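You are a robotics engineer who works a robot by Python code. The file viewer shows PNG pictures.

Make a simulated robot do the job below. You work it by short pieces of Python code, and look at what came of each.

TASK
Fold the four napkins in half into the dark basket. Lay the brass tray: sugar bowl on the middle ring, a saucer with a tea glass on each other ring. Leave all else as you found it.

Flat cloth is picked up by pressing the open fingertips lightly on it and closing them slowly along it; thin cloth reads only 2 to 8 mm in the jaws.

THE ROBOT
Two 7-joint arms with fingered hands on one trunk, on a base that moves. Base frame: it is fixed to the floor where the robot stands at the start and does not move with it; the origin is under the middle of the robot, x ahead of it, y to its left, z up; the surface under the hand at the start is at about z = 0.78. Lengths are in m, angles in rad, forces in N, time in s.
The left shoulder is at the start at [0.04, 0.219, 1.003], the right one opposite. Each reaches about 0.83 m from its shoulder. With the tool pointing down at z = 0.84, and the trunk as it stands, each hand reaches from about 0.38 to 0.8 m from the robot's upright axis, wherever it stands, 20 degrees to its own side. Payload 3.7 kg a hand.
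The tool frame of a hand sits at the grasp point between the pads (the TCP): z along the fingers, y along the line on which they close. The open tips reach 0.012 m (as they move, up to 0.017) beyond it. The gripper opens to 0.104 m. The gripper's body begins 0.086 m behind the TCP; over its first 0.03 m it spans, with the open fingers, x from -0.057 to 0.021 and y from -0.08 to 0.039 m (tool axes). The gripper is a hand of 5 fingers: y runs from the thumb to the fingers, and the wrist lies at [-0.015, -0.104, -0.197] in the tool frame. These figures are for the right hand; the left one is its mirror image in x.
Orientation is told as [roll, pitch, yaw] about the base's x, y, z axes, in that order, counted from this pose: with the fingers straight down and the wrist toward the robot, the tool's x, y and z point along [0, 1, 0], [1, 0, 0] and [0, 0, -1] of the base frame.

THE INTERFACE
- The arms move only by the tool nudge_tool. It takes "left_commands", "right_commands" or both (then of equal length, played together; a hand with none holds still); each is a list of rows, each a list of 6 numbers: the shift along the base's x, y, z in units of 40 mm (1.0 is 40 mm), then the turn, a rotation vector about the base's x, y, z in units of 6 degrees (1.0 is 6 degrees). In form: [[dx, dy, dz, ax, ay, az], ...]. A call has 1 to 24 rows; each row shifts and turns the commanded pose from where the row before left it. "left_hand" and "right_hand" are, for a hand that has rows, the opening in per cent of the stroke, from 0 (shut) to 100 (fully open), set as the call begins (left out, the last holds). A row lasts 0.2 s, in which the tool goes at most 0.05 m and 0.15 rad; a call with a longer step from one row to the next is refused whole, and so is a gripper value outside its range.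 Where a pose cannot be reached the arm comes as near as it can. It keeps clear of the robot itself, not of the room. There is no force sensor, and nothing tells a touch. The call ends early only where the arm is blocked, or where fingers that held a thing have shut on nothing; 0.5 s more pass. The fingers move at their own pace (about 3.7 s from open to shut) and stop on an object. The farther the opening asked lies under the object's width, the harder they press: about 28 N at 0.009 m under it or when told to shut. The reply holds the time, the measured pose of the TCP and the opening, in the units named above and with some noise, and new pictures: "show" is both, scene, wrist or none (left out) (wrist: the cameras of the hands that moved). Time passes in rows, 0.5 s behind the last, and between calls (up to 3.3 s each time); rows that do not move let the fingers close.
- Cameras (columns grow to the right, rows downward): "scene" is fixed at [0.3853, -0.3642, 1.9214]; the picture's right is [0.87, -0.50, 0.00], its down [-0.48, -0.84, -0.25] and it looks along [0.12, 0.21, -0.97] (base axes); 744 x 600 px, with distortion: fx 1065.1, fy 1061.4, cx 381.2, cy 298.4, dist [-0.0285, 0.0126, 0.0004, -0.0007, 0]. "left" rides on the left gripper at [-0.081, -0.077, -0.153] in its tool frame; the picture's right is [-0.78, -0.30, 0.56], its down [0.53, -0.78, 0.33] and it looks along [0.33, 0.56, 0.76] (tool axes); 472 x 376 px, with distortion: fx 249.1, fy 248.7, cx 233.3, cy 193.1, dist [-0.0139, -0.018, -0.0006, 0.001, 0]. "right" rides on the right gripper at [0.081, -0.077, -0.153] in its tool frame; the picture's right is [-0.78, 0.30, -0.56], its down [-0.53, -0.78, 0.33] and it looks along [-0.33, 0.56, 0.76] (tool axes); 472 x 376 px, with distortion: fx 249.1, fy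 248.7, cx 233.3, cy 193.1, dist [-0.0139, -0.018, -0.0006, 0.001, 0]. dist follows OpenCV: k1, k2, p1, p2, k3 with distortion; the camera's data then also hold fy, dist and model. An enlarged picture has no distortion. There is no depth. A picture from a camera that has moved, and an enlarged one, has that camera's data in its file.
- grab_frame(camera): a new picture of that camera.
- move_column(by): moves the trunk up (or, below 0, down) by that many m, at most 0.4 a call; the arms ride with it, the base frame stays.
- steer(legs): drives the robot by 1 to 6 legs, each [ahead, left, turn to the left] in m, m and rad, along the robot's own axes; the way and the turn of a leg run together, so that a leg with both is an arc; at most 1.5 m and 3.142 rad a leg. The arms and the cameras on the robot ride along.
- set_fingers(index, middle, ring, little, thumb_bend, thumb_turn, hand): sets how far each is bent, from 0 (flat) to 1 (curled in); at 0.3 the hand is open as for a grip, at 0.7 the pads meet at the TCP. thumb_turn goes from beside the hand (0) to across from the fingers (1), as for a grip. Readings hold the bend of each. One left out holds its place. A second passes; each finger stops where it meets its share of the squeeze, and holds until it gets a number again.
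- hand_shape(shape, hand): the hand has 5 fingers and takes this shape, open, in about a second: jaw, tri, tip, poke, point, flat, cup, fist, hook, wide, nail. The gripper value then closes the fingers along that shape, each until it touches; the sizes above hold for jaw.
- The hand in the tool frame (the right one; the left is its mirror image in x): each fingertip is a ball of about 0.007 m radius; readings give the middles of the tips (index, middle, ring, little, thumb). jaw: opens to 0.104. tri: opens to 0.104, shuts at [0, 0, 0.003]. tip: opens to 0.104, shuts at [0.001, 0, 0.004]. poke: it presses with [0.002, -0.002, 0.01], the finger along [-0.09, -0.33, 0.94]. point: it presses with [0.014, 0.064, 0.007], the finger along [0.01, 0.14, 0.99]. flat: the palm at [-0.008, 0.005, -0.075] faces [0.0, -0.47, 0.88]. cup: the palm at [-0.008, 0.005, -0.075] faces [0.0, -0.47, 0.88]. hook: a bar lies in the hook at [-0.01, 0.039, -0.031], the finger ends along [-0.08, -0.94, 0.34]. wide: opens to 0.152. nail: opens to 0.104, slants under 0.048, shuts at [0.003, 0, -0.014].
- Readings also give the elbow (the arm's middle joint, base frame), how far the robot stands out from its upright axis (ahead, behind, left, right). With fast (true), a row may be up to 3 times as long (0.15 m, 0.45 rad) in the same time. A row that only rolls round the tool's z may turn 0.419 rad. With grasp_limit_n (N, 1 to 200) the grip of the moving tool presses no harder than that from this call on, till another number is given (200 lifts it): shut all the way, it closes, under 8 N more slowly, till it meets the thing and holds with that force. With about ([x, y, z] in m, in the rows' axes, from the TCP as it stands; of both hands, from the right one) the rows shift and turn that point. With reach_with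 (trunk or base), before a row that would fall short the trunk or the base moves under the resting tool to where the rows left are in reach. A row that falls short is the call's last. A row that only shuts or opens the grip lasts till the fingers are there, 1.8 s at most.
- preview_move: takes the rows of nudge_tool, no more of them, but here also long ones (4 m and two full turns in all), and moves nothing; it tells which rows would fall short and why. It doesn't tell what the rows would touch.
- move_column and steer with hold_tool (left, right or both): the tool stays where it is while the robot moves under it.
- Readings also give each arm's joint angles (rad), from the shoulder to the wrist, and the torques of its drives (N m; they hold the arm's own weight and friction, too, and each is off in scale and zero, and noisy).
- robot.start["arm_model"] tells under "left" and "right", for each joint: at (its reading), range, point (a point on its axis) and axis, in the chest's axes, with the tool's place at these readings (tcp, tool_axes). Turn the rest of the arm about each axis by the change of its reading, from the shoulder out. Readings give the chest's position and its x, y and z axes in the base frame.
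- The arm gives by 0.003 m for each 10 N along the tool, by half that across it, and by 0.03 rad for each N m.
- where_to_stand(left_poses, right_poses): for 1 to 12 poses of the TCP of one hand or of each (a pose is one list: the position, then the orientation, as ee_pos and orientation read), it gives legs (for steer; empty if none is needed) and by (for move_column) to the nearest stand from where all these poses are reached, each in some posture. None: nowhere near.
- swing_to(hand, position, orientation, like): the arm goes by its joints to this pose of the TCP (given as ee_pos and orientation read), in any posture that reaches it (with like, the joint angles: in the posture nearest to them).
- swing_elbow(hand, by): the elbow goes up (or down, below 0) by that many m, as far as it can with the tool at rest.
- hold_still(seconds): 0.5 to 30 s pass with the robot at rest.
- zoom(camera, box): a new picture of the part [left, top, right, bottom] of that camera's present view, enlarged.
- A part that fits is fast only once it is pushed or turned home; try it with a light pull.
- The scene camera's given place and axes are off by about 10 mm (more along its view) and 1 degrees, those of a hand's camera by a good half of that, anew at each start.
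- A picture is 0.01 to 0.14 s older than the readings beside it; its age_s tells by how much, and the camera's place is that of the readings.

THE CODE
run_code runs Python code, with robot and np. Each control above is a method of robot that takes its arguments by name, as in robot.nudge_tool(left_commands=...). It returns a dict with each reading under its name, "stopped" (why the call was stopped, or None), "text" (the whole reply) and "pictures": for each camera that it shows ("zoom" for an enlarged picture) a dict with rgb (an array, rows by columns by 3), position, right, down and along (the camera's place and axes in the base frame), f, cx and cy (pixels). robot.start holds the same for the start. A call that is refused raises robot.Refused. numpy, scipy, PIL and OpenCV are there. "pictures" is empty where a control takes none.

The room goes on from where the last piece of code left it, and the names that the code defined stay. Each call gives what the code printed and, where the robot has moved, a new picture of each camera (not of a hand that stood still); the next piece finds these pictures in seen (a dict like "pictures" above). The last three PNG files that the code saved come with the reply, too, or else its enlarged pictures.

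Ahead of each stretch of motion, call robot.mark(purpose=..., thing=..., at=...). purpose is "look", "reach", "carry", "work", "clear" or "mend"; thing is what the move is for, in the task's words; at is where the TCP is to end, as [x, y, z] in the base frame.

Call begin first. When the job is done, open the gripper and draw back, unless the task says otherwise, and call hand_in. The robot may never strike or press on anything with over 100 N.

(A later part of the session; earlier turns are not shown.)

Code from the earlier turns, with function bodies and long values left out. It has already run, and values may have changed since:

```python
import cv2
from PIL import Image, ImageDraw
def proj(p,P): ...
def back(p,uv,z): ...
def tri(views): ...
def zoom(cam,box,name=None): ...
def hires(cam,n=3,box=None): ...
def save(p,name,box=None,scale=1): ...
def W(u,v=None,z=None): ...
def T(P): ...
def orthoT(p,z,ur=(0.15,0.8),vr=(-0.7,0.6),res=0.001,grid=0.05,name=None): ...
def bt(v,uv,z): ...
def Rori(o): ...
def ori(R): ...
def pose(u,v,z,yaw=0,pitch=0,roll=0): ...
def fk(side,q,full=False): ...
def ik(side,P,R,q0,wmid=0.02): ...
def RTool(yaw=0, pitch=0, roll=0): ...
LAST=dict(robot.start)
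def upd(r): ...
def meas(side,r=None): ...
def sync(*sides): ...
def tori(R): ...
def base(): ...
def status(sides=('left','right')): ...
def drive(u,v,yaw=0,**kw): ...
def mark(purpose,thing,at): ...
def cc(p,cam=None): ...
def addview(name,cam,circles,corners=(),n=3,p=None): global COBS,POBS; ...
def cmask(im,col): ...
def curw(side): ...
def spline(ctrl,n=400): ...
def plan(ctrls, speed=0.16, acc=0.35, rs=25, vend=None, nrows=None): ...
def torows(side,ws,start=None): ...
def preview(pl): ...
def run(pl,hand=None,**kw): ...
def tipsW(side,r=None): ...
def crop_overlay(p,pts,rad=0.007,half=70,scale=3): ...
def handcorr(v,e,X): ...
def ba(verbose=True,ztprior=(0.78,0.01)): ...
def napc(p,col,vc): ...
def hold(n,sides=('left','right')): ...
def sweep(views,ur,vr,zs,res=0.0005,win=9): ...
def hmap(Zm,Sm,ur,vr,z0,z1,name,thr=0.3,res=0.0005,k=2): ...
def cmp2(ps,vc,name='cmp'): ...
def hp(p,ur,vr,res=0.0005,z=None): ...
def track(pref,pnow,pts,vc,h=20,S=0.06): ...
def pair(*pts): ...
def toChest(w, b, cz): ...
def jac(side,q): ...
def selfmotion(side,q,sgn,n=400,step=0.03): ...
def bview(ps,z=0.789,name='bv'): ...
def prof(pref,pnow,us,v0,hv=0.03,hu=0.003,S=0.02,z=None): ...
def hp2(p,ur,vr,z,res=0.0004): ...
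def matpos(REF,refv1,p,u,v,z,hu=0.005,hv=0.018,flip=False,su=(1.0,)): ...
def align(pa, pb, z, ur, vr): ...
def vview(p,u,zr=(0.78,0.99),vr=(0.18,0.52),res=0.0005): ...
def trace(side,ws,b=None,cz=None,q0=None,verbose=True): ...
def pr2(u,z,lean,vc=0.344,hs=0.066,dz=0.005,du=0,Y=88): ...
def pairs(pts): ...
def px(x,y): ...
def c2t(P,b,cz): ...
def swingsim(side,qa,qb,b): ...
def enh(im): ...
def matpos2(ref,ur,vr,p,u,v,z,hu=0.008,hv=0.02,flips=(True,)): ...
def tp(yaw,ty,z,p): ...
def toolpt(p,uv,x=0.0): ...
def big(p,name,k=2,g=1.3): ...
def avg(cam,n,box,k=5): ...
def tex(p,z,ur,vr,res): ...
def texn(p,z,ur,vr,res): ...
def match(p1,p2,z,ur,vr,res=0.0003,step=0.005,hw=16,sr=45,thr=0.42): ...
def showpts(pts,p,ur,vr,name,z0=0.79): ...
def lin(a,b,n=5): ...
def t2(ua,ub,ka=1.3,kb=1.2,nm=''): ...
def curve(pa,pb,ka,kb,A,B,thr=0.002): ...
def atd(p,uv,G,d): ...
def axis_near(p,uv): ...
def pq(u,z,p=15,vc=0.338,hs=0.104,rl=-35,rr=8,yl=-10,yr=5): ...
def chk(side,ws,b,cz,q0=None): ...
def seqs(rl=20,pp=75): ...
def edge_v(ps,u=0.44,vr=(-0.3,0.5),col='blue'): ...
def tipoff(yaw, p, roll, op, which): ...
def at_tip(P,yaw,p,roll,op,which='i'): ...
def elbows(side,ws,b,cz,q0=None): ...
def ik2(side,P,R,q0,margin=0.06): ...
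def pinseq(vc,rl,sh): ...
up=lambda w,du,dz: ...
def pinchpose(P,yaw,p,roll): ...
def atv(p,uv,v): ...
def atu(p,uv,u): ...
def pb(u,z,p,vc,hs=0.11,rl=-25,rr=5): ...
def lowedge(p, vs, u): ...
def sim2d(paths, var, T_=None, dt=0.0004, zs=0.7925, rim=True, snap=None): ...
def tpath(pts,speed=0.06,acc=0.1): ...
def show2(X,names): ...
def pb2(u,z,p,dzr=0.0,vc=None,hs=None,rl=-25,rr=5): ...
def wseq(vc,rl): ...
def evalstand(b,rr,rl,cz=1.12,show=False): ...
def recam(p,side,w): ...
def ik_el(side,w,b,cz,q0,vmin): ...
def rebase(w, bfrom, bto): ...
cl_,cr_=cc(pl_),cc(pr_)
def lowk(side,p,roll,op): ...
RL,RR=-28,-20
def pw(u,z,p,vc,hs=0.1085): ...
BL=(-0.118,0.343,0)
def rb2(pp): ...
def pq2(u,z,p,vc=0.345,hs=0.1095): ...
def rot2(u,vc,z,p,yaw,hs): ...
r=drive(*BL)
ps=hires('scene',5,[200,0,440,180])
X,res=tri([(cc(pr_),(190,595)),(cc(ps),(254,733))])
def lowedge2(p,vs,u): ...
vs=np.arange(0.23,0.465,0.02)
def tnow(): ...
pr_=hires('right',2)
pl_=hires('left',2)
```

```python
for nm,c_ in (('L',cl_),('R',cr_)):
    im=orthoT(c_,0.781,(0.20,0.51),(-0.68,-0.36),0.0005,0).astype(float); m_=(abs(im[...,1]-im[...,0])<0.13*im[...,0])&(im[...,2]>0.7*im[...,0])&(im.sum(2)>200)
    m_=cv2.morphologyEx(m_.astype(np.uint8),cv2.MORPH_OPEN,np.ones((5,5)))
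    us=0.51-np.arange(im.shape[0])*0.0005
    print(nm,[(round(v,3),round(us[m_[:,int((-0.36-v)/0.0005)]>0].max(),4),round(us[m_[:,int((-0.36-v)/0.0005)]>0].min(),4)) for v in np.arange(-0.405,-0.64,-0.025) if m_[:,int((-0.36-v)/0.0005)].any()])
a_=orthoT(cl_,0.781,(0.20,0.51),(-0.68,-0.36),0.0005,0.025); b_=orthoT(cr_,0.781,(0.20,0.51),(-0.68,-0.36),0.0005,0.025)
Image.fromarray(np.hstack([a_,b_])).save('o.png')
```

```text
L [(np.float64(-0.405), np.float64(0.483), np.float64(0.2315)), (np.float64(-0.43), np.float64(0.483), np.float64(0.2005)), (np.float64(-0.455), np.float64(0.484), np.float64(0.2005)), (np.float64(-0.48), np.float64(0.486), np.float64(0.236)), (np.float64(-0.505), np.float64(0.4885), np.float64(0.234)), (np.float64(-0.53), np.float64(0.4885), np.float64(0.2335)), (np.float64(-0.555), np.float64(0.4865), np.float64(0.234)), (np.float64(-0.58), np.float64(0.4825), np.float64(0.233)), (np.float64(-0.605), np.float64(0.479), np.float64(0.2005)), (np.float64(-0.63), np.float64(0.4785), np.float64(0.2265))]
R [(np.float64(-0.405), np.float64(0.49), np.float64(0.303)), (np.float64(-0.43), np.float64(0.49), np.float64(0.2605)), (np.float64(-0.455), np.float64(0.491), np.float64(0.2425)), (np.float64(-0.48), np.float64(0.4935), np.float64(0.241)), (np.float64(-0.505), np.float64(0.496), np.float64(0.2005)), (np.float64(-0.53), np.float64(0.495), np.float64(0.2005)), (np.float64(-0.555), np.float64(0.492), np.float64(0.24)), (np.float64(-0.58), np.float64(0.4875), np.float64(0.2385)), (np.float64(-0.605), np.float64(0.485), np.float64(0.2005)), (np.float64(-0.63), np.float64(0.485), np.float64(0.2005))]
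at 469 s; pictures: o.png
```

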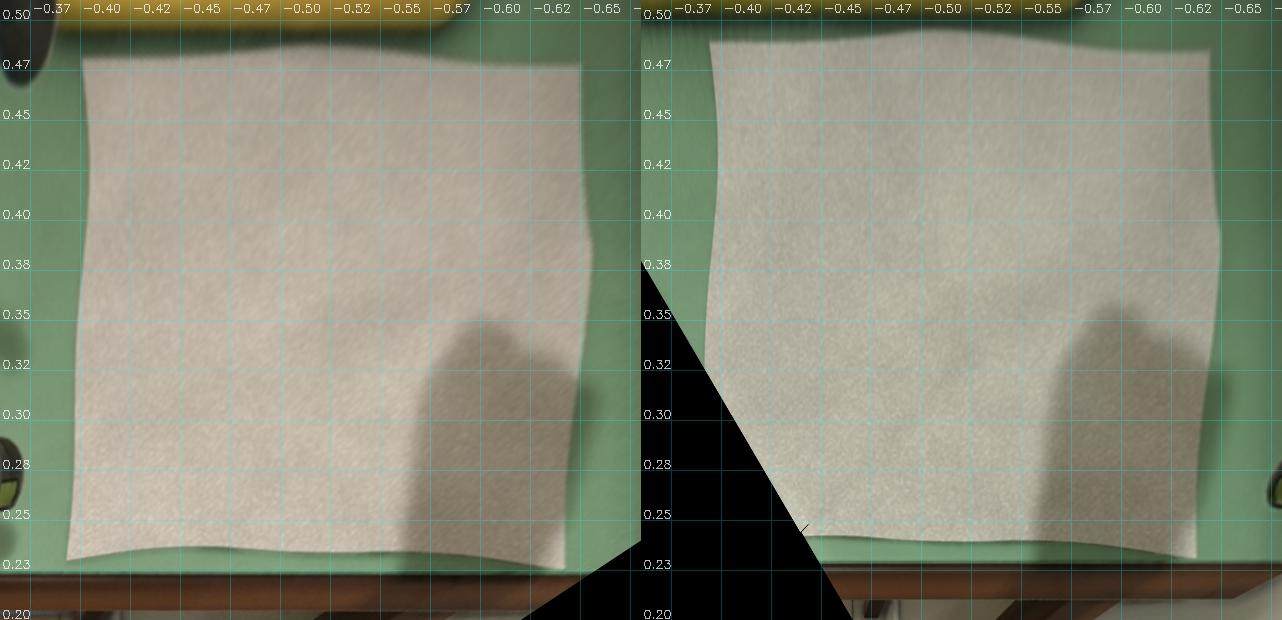

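```python
HS=0.1078
def pw2(u,z,p,vc=0.3495,dzr=0.0,dzl=0.0,hs=None):
    a_,b_=pb(u,z,p,vc,hs or HS,RL,RR); return (a_[0],a_[1],a_[2]+dzl)+a_[3:],(b_[0],b_[1],b_[2]+dzr)+b_[3:]
mark('work','white napkin',(0.521,0.24,1.058))
pa=plan(pairs([pw2(0.462,1.088,15),pw2(0.505,1.088,17),pw2(0.521,1.082,18),pw2(0.521,1.058,18)]),speed=0.055,acc=0.08)
r=preview(pa)
if 'every row' in r['text']:
    r=run(pa); status()
    ps=hires('scene',5,[240,0,420,180]); ps=hires('scene',5,[240,0,420,180]); big(ps,'z',1.0,1.1)
    pr_=hires('right',2); save(pr_,'r'); pl_=hires('left',2); save(pl_,'l')
```

```text
preview rows 13 : every row is in reach
left fingertips at the last pose, as now bent (base frame): [[0.625, 0.307, 1.057], [0.612, 0.351, 1.102], [0.615, 0.369, 1.101], [0.617, 0.381, 1.099], [0.617, 0.315, 1.052]]
right fingertips at the last pose, as now bent (base frame): [[0.573, 0.099, 1.055], [0.549, 0.119, 1.113], [0.54, 0.107, 1.123], [0.534, 0.099, 1.132], [0.56, 0.101, 1.053]]
t 472.3 stopped None base [-0.1183  0.3383 -0.0604] chest z 1.1191
  left [0.5211 0.4584 1.0575] ypr [ -0.1  17.8 -28.1] open 0.0 meas-cmd mm [ 0.1 -0.9 -0.5] 
     q [1.121, 0.541, -0.628, 1.627, 0.845, -1.203, 0.789] tau [16.73, 2.08, 4.76, 3.06, -0.29, 0.9, -0.02] elbow [0.18 0.71 1.01]
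  right [0.5209 0.2412 1.0583] ypr [ -0.2  18.  -19.8] open 0.0 meas-cmd mm [-0.1 -0.5  0.3] 
     q [2.105, 0.25, -2.056, 1.475, 1.075, -1.257, 1.283] tau [21.15, 0.42, 4.7, -3.89, -1.12, -0.12, 0.06] elbow [0.2  0.06 1.27]
at 473 s; pictures: scene, right, left, z.png, r.png, l.png
```

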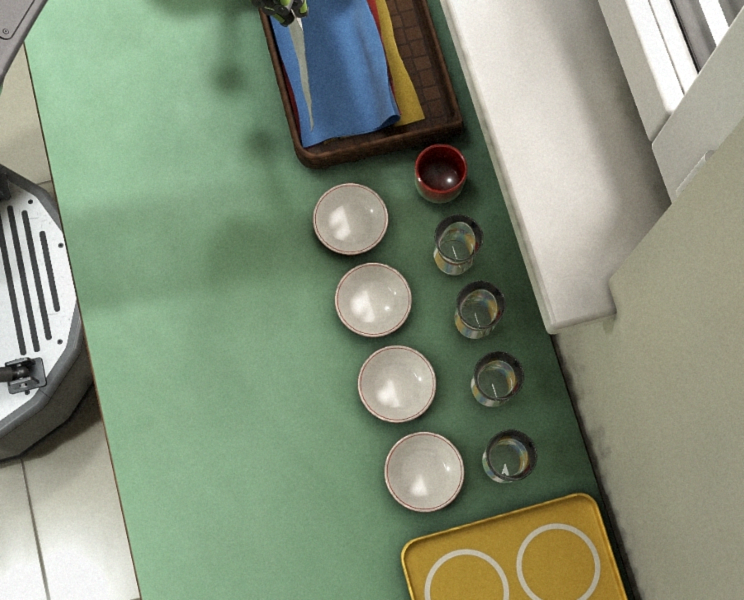

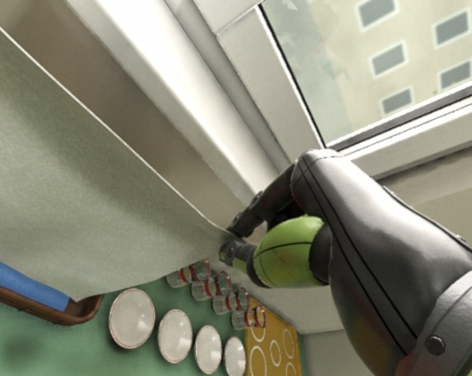

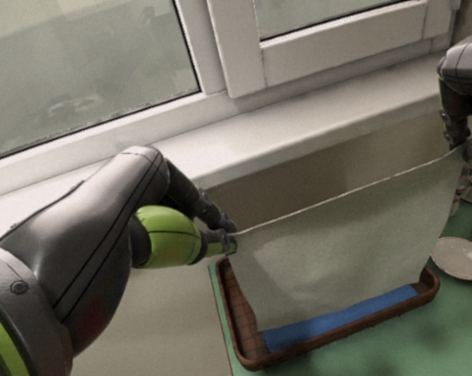

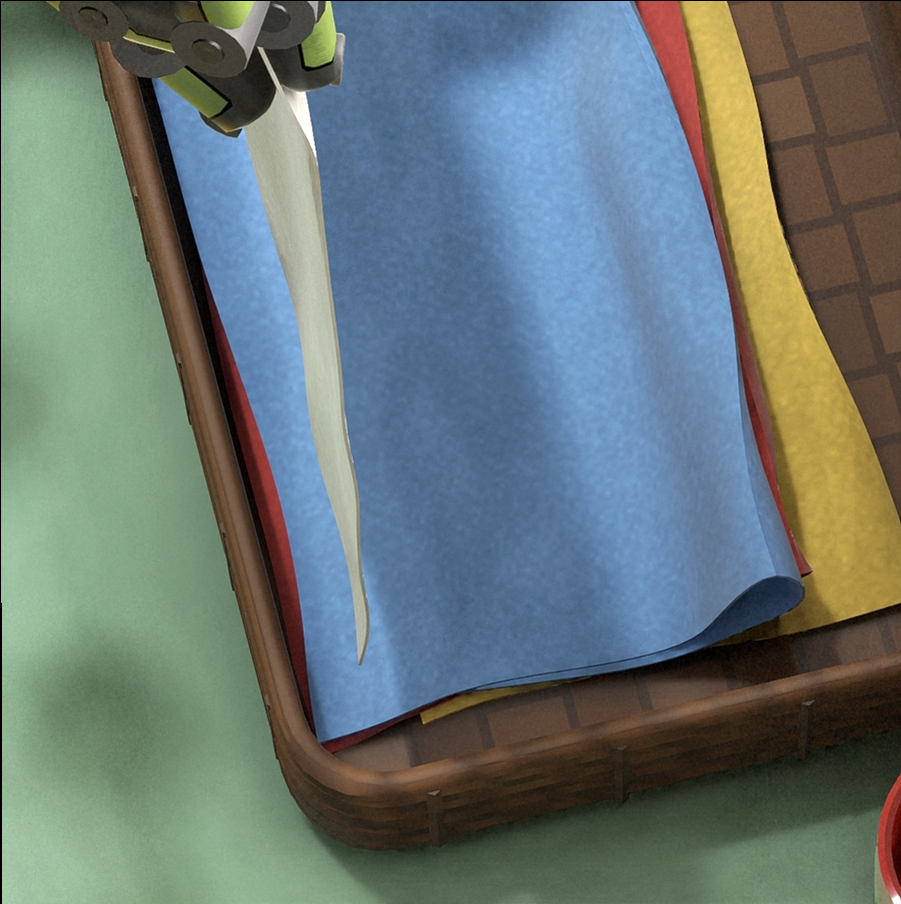

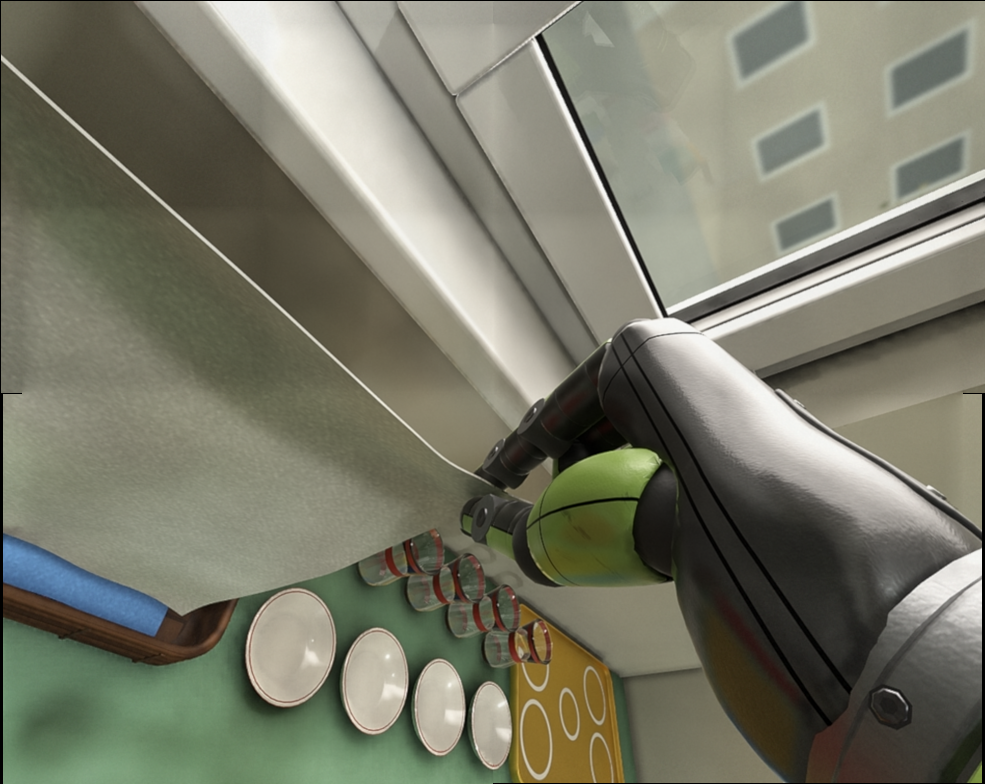

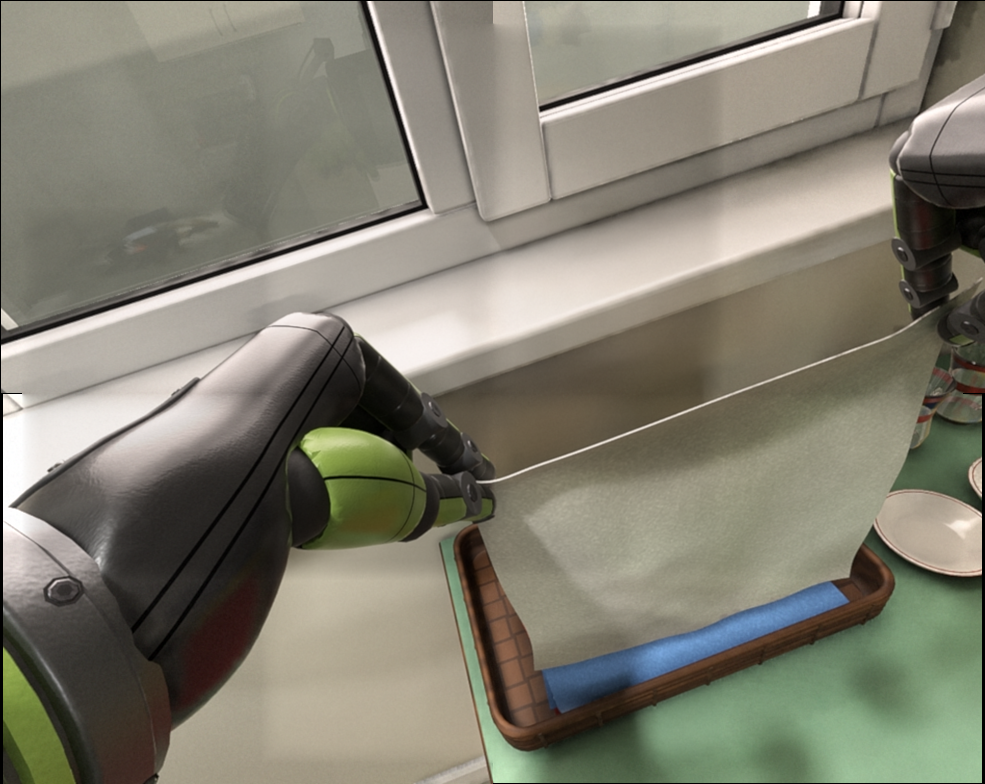

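```python
X,res=tri([(cc(pr_),(183,615)),(cc(ps),(361,664))]); print('RB scene',T(X),res)
for z in (0.81,0.817,0.824): print(z,'LB',T(back(cc(pl_),(534,671),z))[0].round(4),'RB',T(back(cc(pl_),(851,577),z))[0].round(4))
for uv in ((580,661),(620,650),(660,639),(690,631),(720,618),(750,606),(780,596),(815,585)): print(uv,T(back(cc(pl_),uv,0.812))[0].round(4))
print('stack corners',T(back(cc(pl_),(842,603),0.795)).round(4),T(back(cc(pl_),(556,711),0.795)).round(4))
z1=zoom('left',[235,270,345,360]); big(z1,'z',2,1.5)
```

```text
RB scene [0.5238 0.2193 0.815 ] [np.float64(0.0003320001174227158), np.float64(0.00033200011742272377)]
0.81 LB [0.5455 0.4645 0.81  ] RB [0.5245 0.2094 0.81  ]
0.817 LB [0.5426 0.4643 0.817 ] RB [0.5221 0.2138 0.817 ]
0.824 LB [0.5398 0.4642 0.824 ] RB [0.5196 0.2182 0.824 ]
(580, 661) [0.5392 0.4288 0.812 ]
(620, 650) [0.5361 0.3973 0.812 ]
(660, 639) [0.5329 0.3659 0.812 ]
(690, 631) [0.5304 0.3424 0.812 ]
(720, 618) [0.5311 0.3168 0.812 ]
(750, 606) [0.5311 0.2913 0.812 ]
(780, 596) [0.5299 0.2666 0.812 ]
(815, 585) [0.528 0.238 0.812]
stack corners [[0.5152 0.2218 0.795 ]] [[0.5196 0.4585 0.795 ]]
at 473 s; pictures: z.png
```

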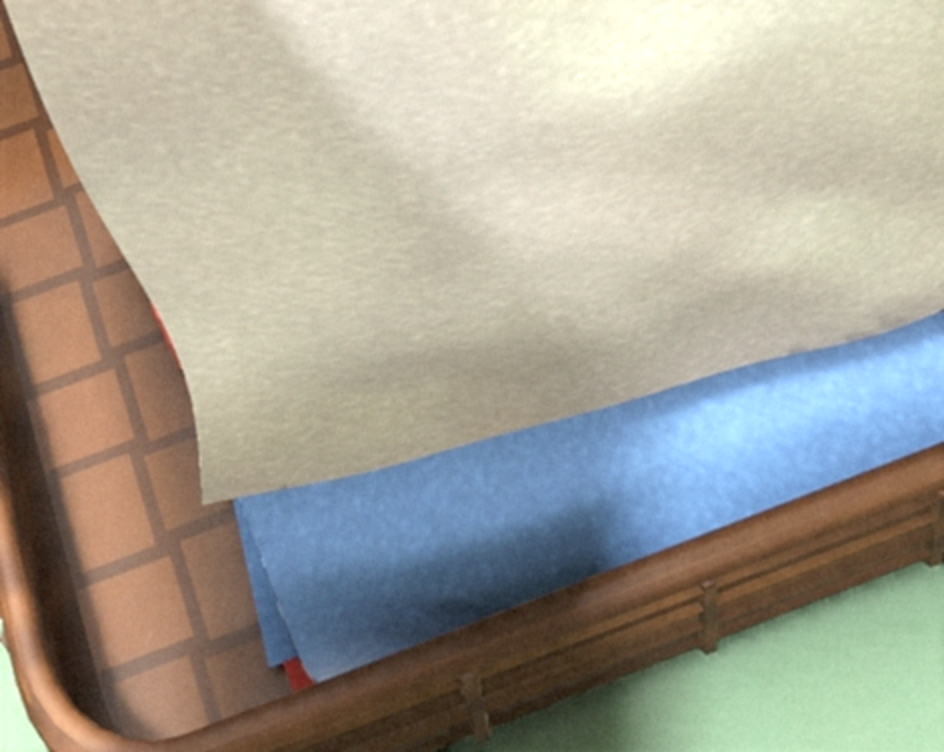

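```python
def pw3(ul,ur,z,p,vc=0.3485,dzl=0.0):
    a_,b_=pw2(ul,z,p,vc,0,dzl); return a_,(ur,)+b_[1:]
mark('work','white napkin',(0.598,0.24,0.984))
pl=plan(pairs([pw3(0.507,0.524,1.055,18),pw3(0.507,0.524,1.0365,18,dzl=-0.002),pw3(0.574,0.578,1.0295,22,dzl=-0.002),pw3(0.598,0.598,0.984,24)]),speed=0.05,acc=0.1)
r=preview(pl)
if 'every row' in r['text']:
    r=run(pl); status()
    ps=hires('scene',5,[240,0,420,180]); big(ps,'z',1.0,1.0)
    pr_=hires('right',2); pl_=hires('left',2); save(pl_,'l'); bview([pl_,pr_],z=0.796)
```

```text
preview rows 16 : every row is in reach
left fingertips at the last pose, as now bent (base frame): [[0.699, 0.287, 0.984], [0.682, 0.332, 1.026], [0.685, 0.35, 1.025], [0.687, 0.362, 1.022], [0.691, 0.294, 0.978]]
right fingertips at the last pose, as now bent (base frame): [[0.647, 0.079, 0.982], [0.618, 0.101, 1.037], [0.608, 0.089, 1.046], [0.601, 0.081, 1.055], [0.635, 0.081, 0.979]]
t 476.2 stopped None base [-0.1183  0.3383 -0.0604] chest z 1.119
  left [0.598  0.4566 0.9839] ypr [ -0.1  23.9 -28.2] open 0.0 meas-cmd mm [-0.  -1.7 -0.1] 
     q [1.045, 0.433, -0.663, 1.311, 0.784, -0.841, 0.578] tau [17.76, 1.67, 4.57, 4.03, -0.14, 1.01, -0.07] elbow [0.19 0.68 0.99]
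  right [0.5975 0.2402 0.984 ] ypr [ -0.2  24.1 -19.7] open 0.0 meas-cmd mm [-0.5 -0.5  0. ] 
     q [1.82, 0.175, -2.025, 1.19, 0.773, -1.133, 1.325] tau [24.58, 0.62, 4.26, -3.48, -1.06, -0.14, 0.05] elbow [0.23 0.08 1.19]
at 477 s; pictures: scene, right, left, z.png, l.png, bv.png
```

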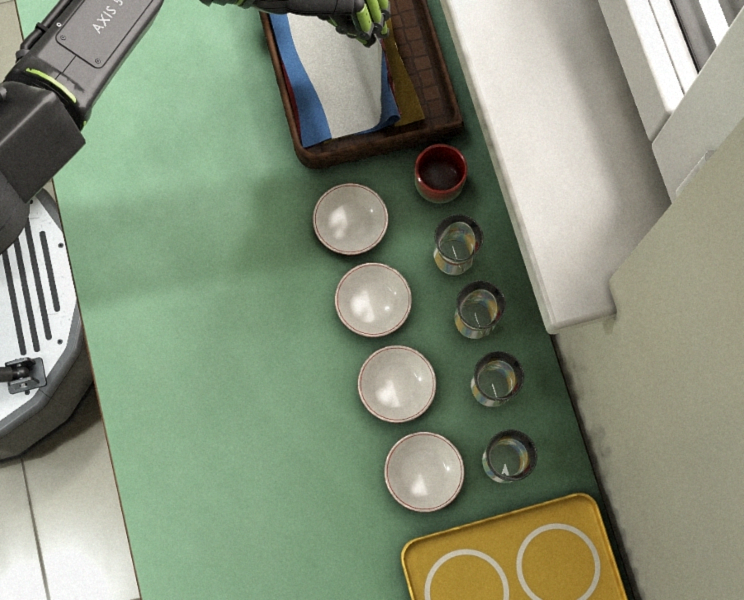

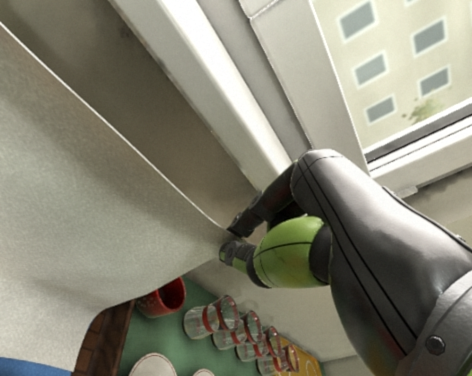

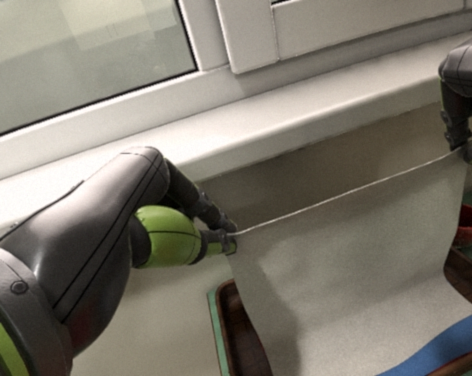

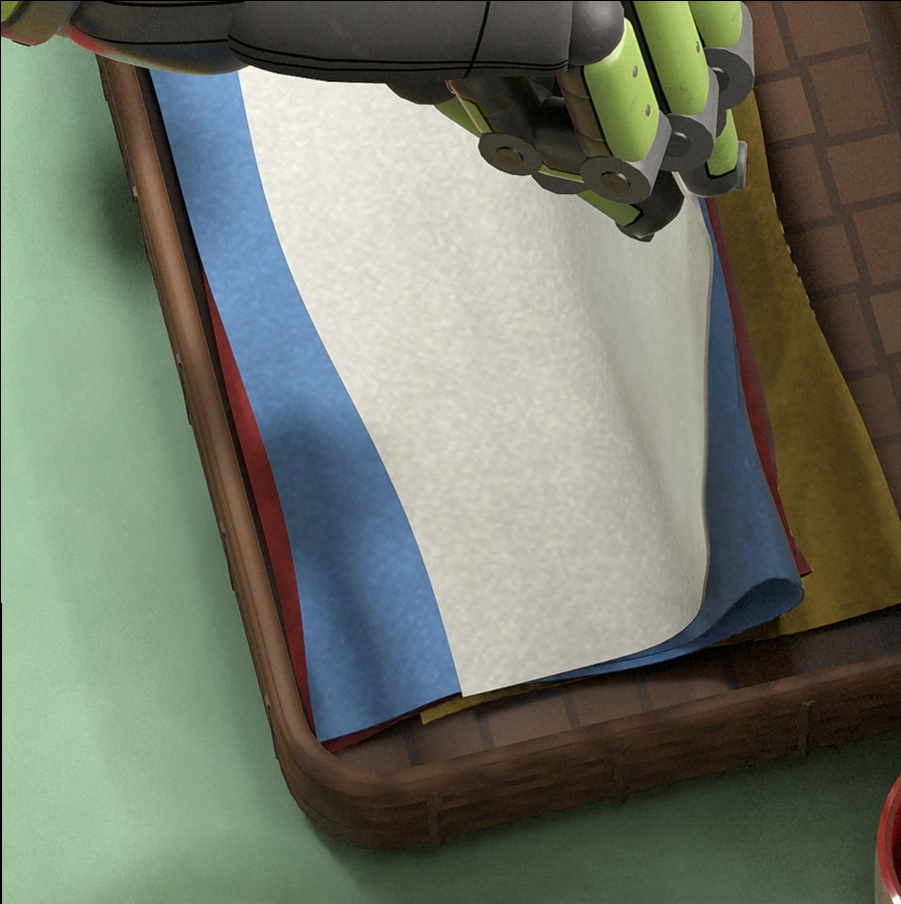

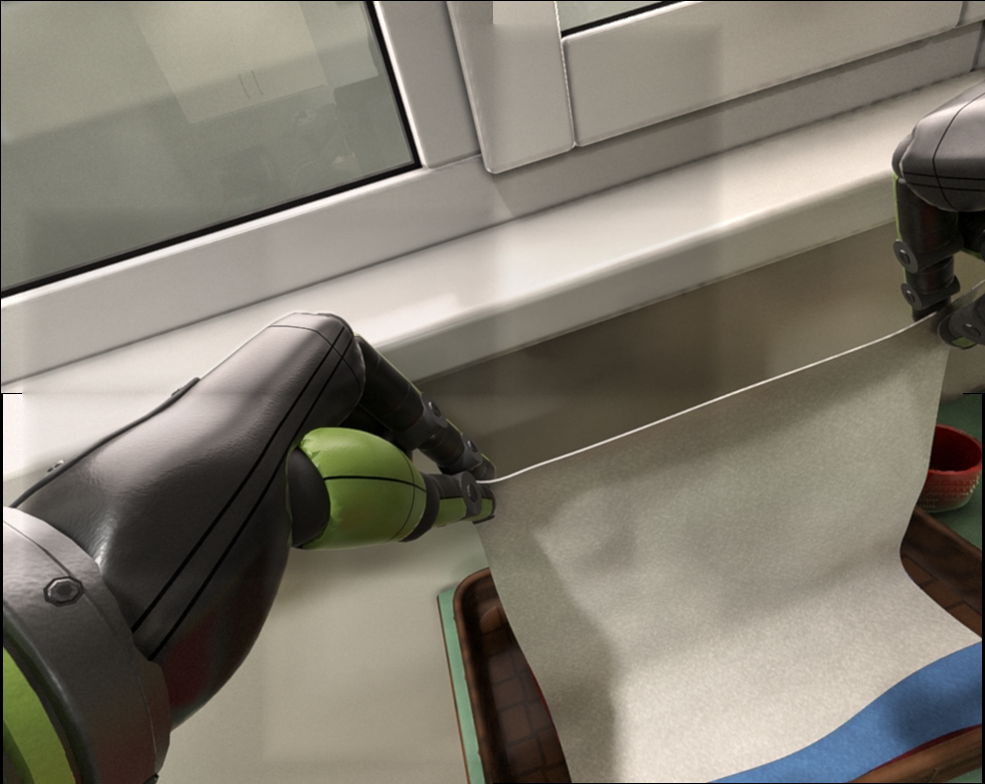

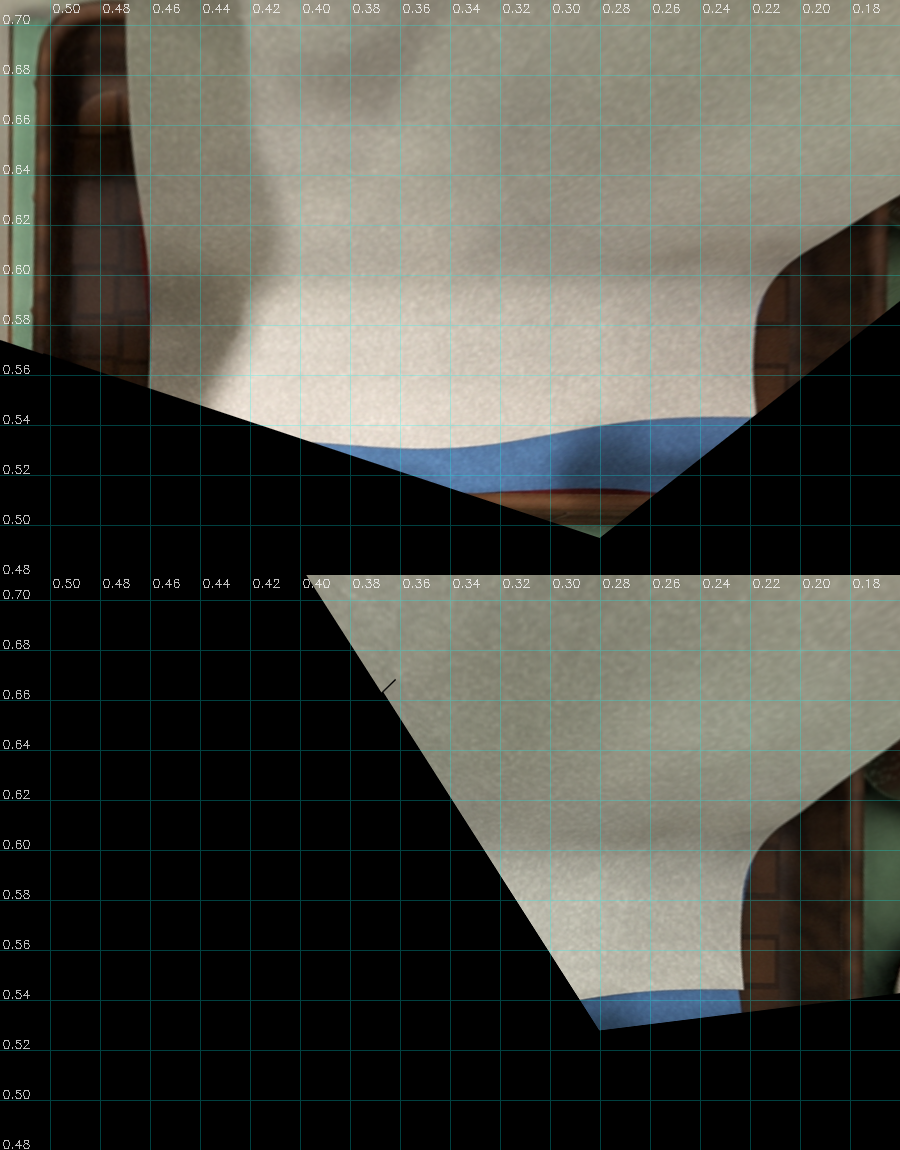

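```python
mark('work','white napkin',(0.575,0.234,0.838))
p1=plan(pairs([pw3(0.624,0.626,0.938,28,0.347),pw3(0.652,0.655,0.893,30,0.345)]),speed=0.07,acc=0.12)
r=preview(p1)
if 'every row' in r['text']:
    r=run(p1)
    pl=plan(pairs([pw3(0.630,0.633,0.882,21,0.343),pw3(0.588,0.593,0.862,9,0.3415),pw3(0.571,0.577,0.838,0,0.341)]),speed=0.07,acc=0.12)
    r=preview(pl)
    if 'every row' in r['text']: run(pl)
    status()
    ps=hires('scene',5,[240,0,460,180]); big(ps,'z',1.0,1.0)
    pr_=hires('right',2); pl_=hires('left',2); save(pl_,'l'); bview([pl_,pr_],z=0.797)
```

```text
preview rows 11 : every row is in reach
left fingertips at the last pose, as now bent (base frame): [[0.75, 0.27, 0.893], [0.729, 0.316, 0.933], [0.732, 0.334, 0.932], [0.735, 0.346, 0.929], [0.743, 0.277, 0.887]]
right fingertips at the last pose, as now bent (base frame): [[0.702, 0.061, 0.892], [0.667, 0.084, 0.943], [0.656, 0.072, 0.951], [0.648, 0.065, 0.959], [0.689, 0.063, 0.887]]
preview rows 10 : every row is in reach
left fingertips at the last pose, as now bent (base frame): [[0.67, 0.287, 0.835], [0.673, 0.327, 0.885], [0.675, 0.344, 0.885], [0.676, 0.357, 0.883], [0.661, 0.294, 0.833]]
right fingertips at the last pose, as now bent (base frame): [[0.624, 0.077, 0.833], [0.618, 0.092, 0.896], [0.613, 0.079, 0.908], [0.61, 0.071, 0.917], [0.61, 0.079, 0.835]]
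t 481.7 stopped None base [-0.1183  0.3383 -0.0604] chest z 1.1187
  left [0.5713 0.4495 0.8383] ypr [ -0.2   0.2 -28. ] open 0.0 meas-cmd mm [ 0.3 -1.3  0.3] 
     q [1.016, 0.351, -0.757, 1.03, 0.953, -0.956, 0.524] tau [18.39, 1.5, 3.77, 4.02, -0.09, 0.68, -0.07] elbow [0.19 0.65 0.97]
  right [0.5772 0.2327 0.8383] ypr [ -0.2  -0.  -19.8] open 0.0 meas-cmd mm [ 0.2 -0.5  0.3] 
     q [1.532, 0.066, -1.887, 0.792, 1.031, -1.091, 0.869] tau [25.02, 0.08, 2.97, -2.17, -1.02, -0.02, -0.04] elbow [0.24 0.12 1.1 ]
at 482 s; pictures: scene, right, left, z.png, l.png, bv.png
```

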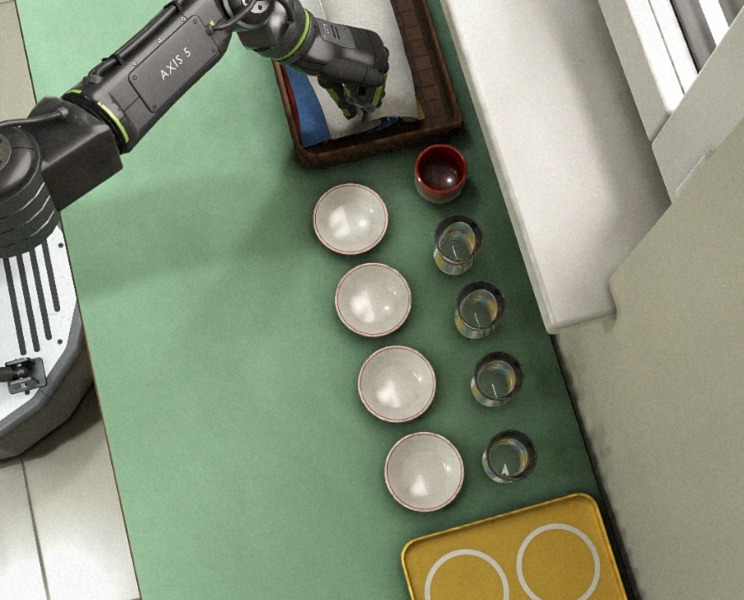

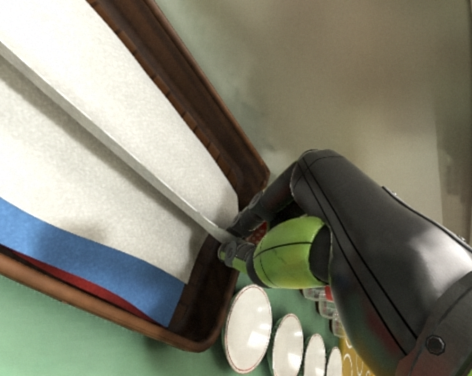

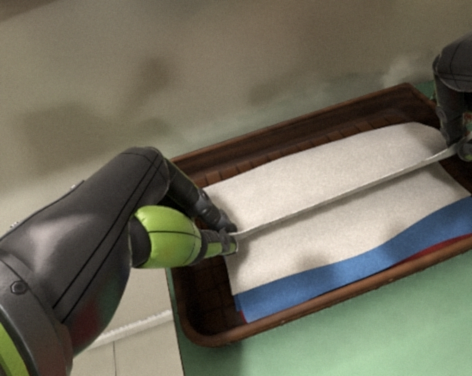

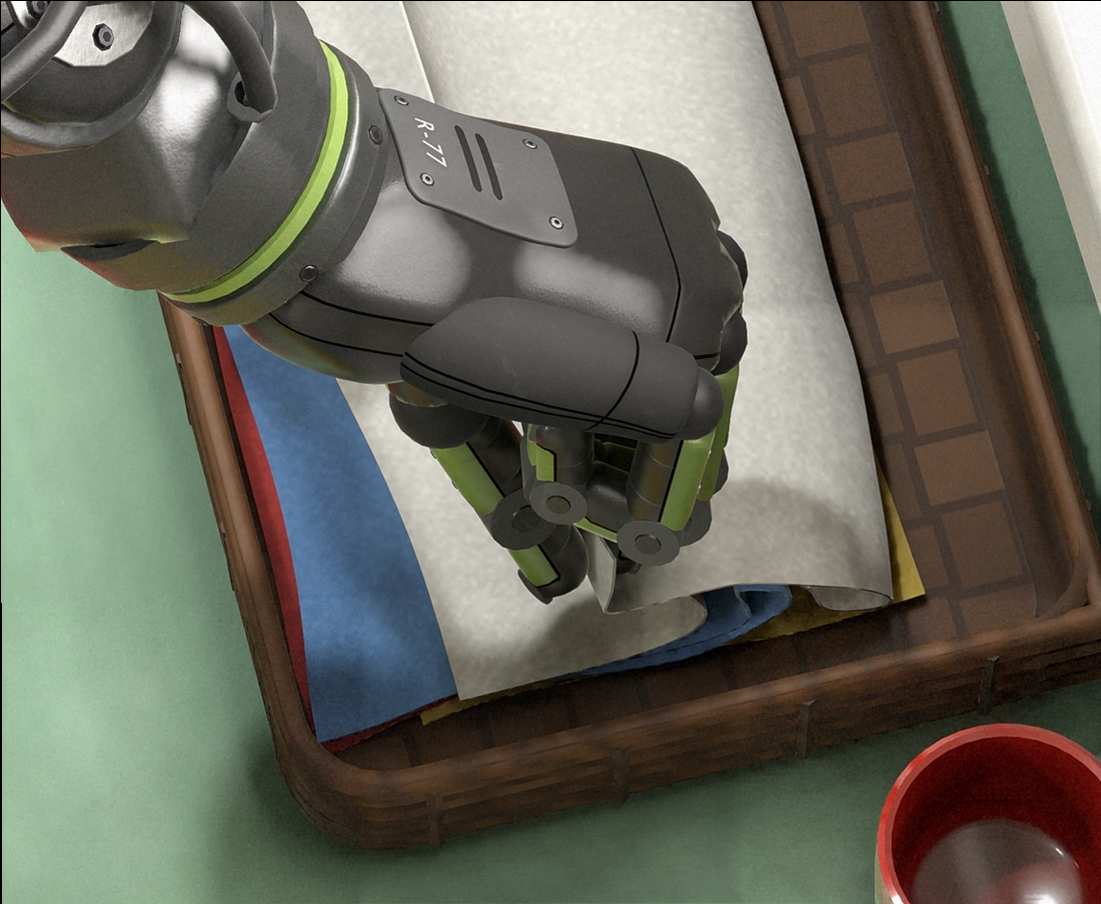

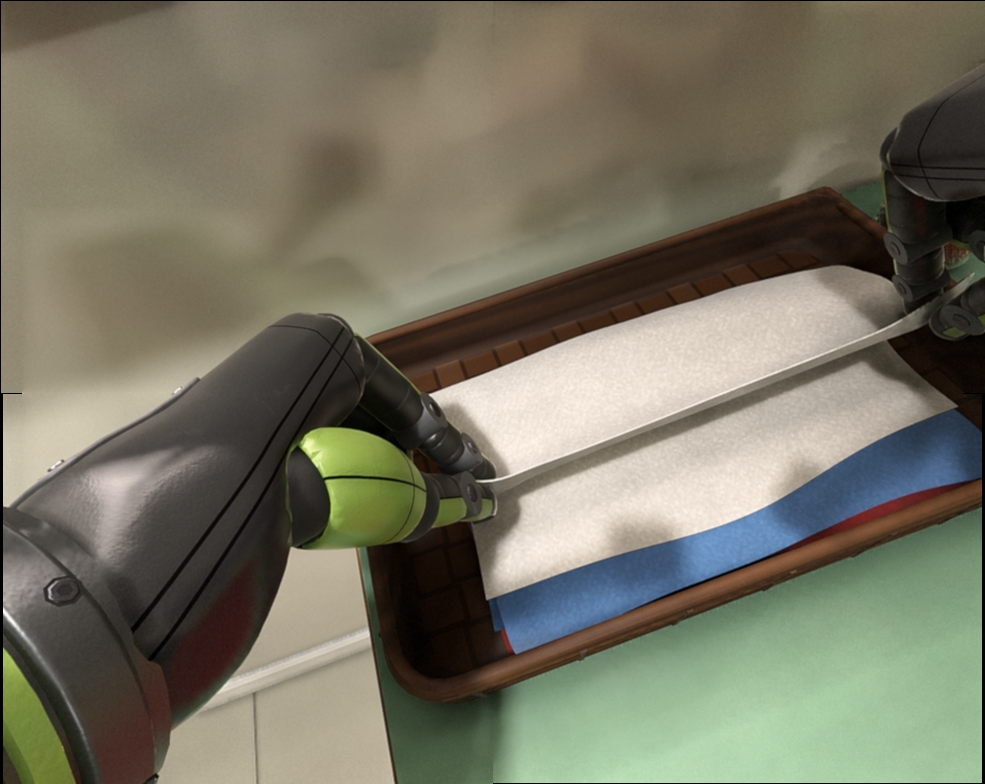

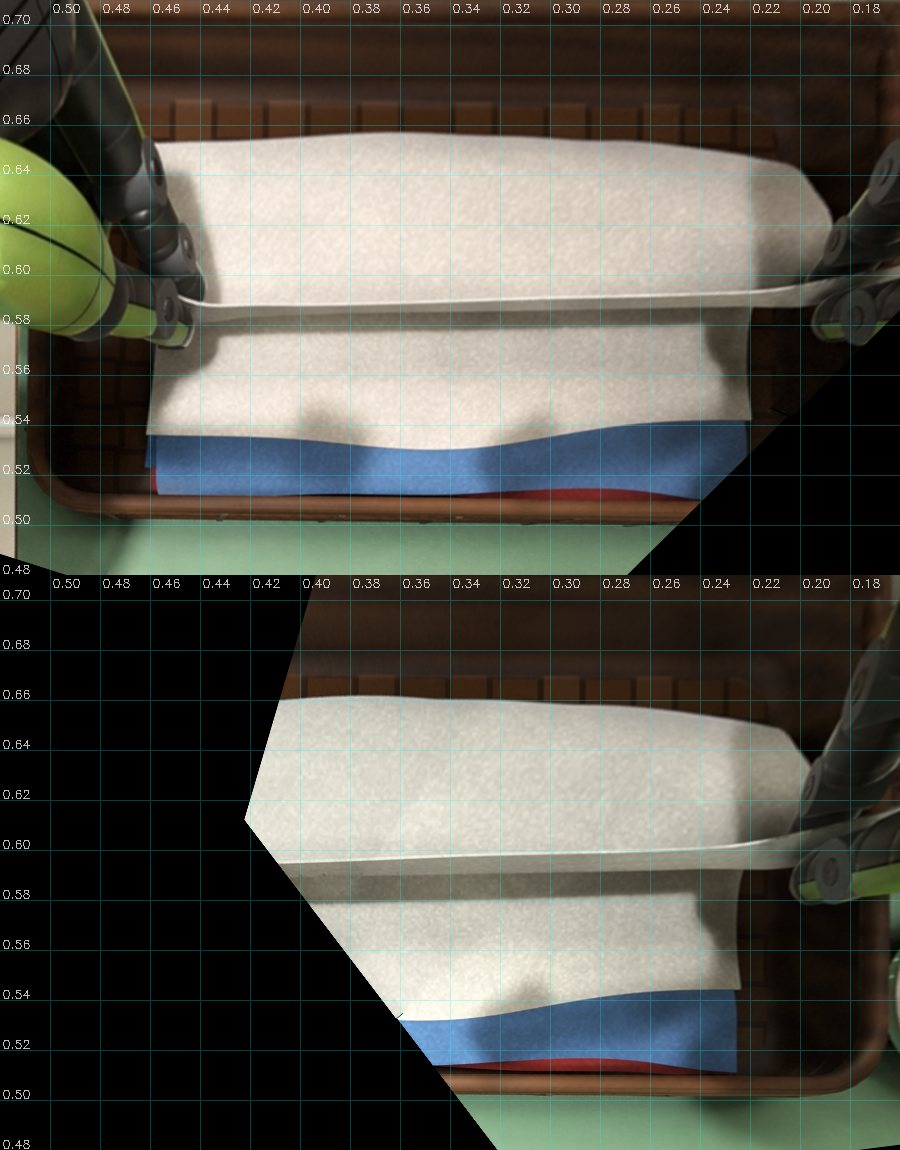

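```python
def sideview(p,v,ur=(0.50,0.68),zr=(0.78,0.87),res=0.0002,name='sv'):
    us=np.arange(*ur,res); zs=np.arange(zr[1],zr[0],-res); U_,Z_=np.meshgrid(us,zs)
    uv=proj(cc(p),W(np.c_[U_.ravel(),np.full(U_.size,v),Z_.ravel()])).astype(np.float32)
    im=cv2.remap(p['rgb'],uv[:,0].reshape(U_.shape),uv[:,1].reshape(U_.shape),cv2.INTER_CUBIC); ov=im.copy()
    for u in np.arange(ur[0],ur[1],0.01): x=int(round((u-ur[0])/res)); cv2.line(ov,(x,0),(x,im.shape[0]),(0,255,255),1); cv2.putText(im,f'{u:.2f}',(x+2,12),0,0.4,(255,255,0),1)
    for z in np.arange(zr[0],zr[1],0.01): y=int(round((zr[1]-z)/res)); cv2.line(ov,(0,y),(im.shape[1],y),(0,255,255),1); cv2.putText(im,f'{z:.2f}',(2,y-2),0,0.4,(255,255,0),1)
    im=cv2.addWeighted(im,0.8,ov,0.2,0); Image.fromarray(im).save(name+'.png'); return im
ps=hires('scene',6,[295,70,430,165]); _=sideview(ps,0.221)
print(np.array(LAST['right_fingertips'])[[0,4]],T(tipsW('right'))[[0,4]],T(tipsW('left'))[[0,4]])
```

```text
[[ 0.0006  0.0063  0.0044]
 [-0.001  -0.0062  0.0032]] [[0.5835 0.2317 0.834 ]
 [0.571  0.2307 0.8356]] [[0.578  0.4449 0.8344]
 [0.5668 0.4504 0.834 ]]
at 482 s; pictures: sv.png
```

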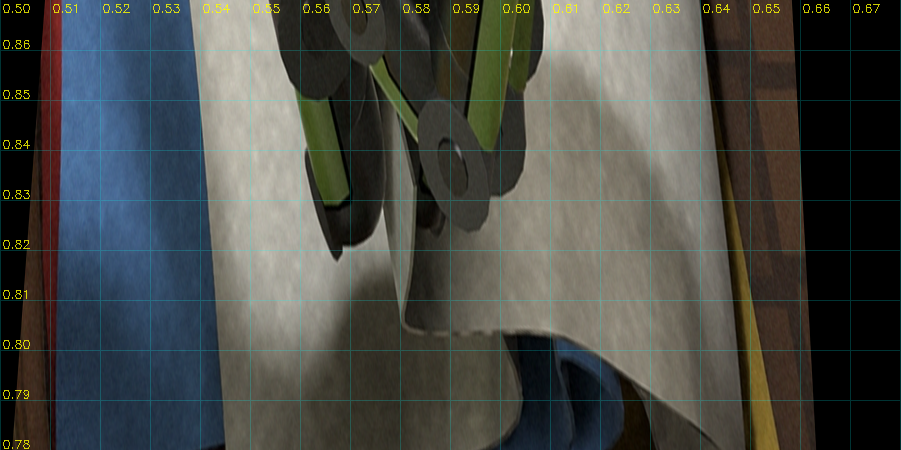

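```python
pl=plan(pairs([pw3(0.563,0.569,0.838,-2,0.342),pw3(0.557,0.563,0.831,-4,0.3425)]),speed=0.03)
r=preview(pl)
if 'every row' in r['text']: run(pl)
status()
ps=hires('scene',6,[295,70,430,165]); _=sideview(ps,0.217); save(ps,'z')
pr_=hires('right',2); pl_=hires('left',2); bview([pl_,pr_],z=0.799)
```

```text
preview rows 4 : every row is in reach
left fingertips at the last pose, as now bent (base frame): [[0.657, 0.292, 0.827], [0.663, 0.331, 0.878], [0.665, 0.349, 0.878], [0.666, 0.361, 0.876], [0.648, 0.299, 0.827]]
right fingertips at the last pose, as now bent (base frame): [[0.61, 0.082, 0.826], [0.609, 0.096, 0.889], [0.604, 0.083, 0.901], [0.602, 0.074, 0.911], [0.598, 0.084, 0.829]]
t 483.0 stopped None base [-0.1183  0.3383 -0.0604] chest z 1.1187
  left [0.557  0.4505 0.8312] ypr [ -0.2  -3.9 -27.9] open 0.0 meas-cmd mm [-0.  -1.8  0.2] 
     q [1.012, 0.36, -0.761, 1.045, 0.97, -1.025, 0.548] tau [17.99, 2.52, 3.86, 4.37, -0.15, 0.53, -0.02] elbow [0.19 0.66 0.97]
  right [0.5634 0.2335 0.8308] ypr [ -0.1  -3.9 -19.9] open 0.0 meas-cmd mm [ 0.4 -1.2 -0.2] 
     q [1.524, 0.068, -1.866, 0.794, 1.075, -1.129, 0.817] tau [25.66, 0.26, 3.08, -1.97, -0.9, -0.02, 0.09] elbow [0.24 0.12 1.1 ]
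at 483 s; pictures: scene, right, left, sv.png, z.png, bv.png
```

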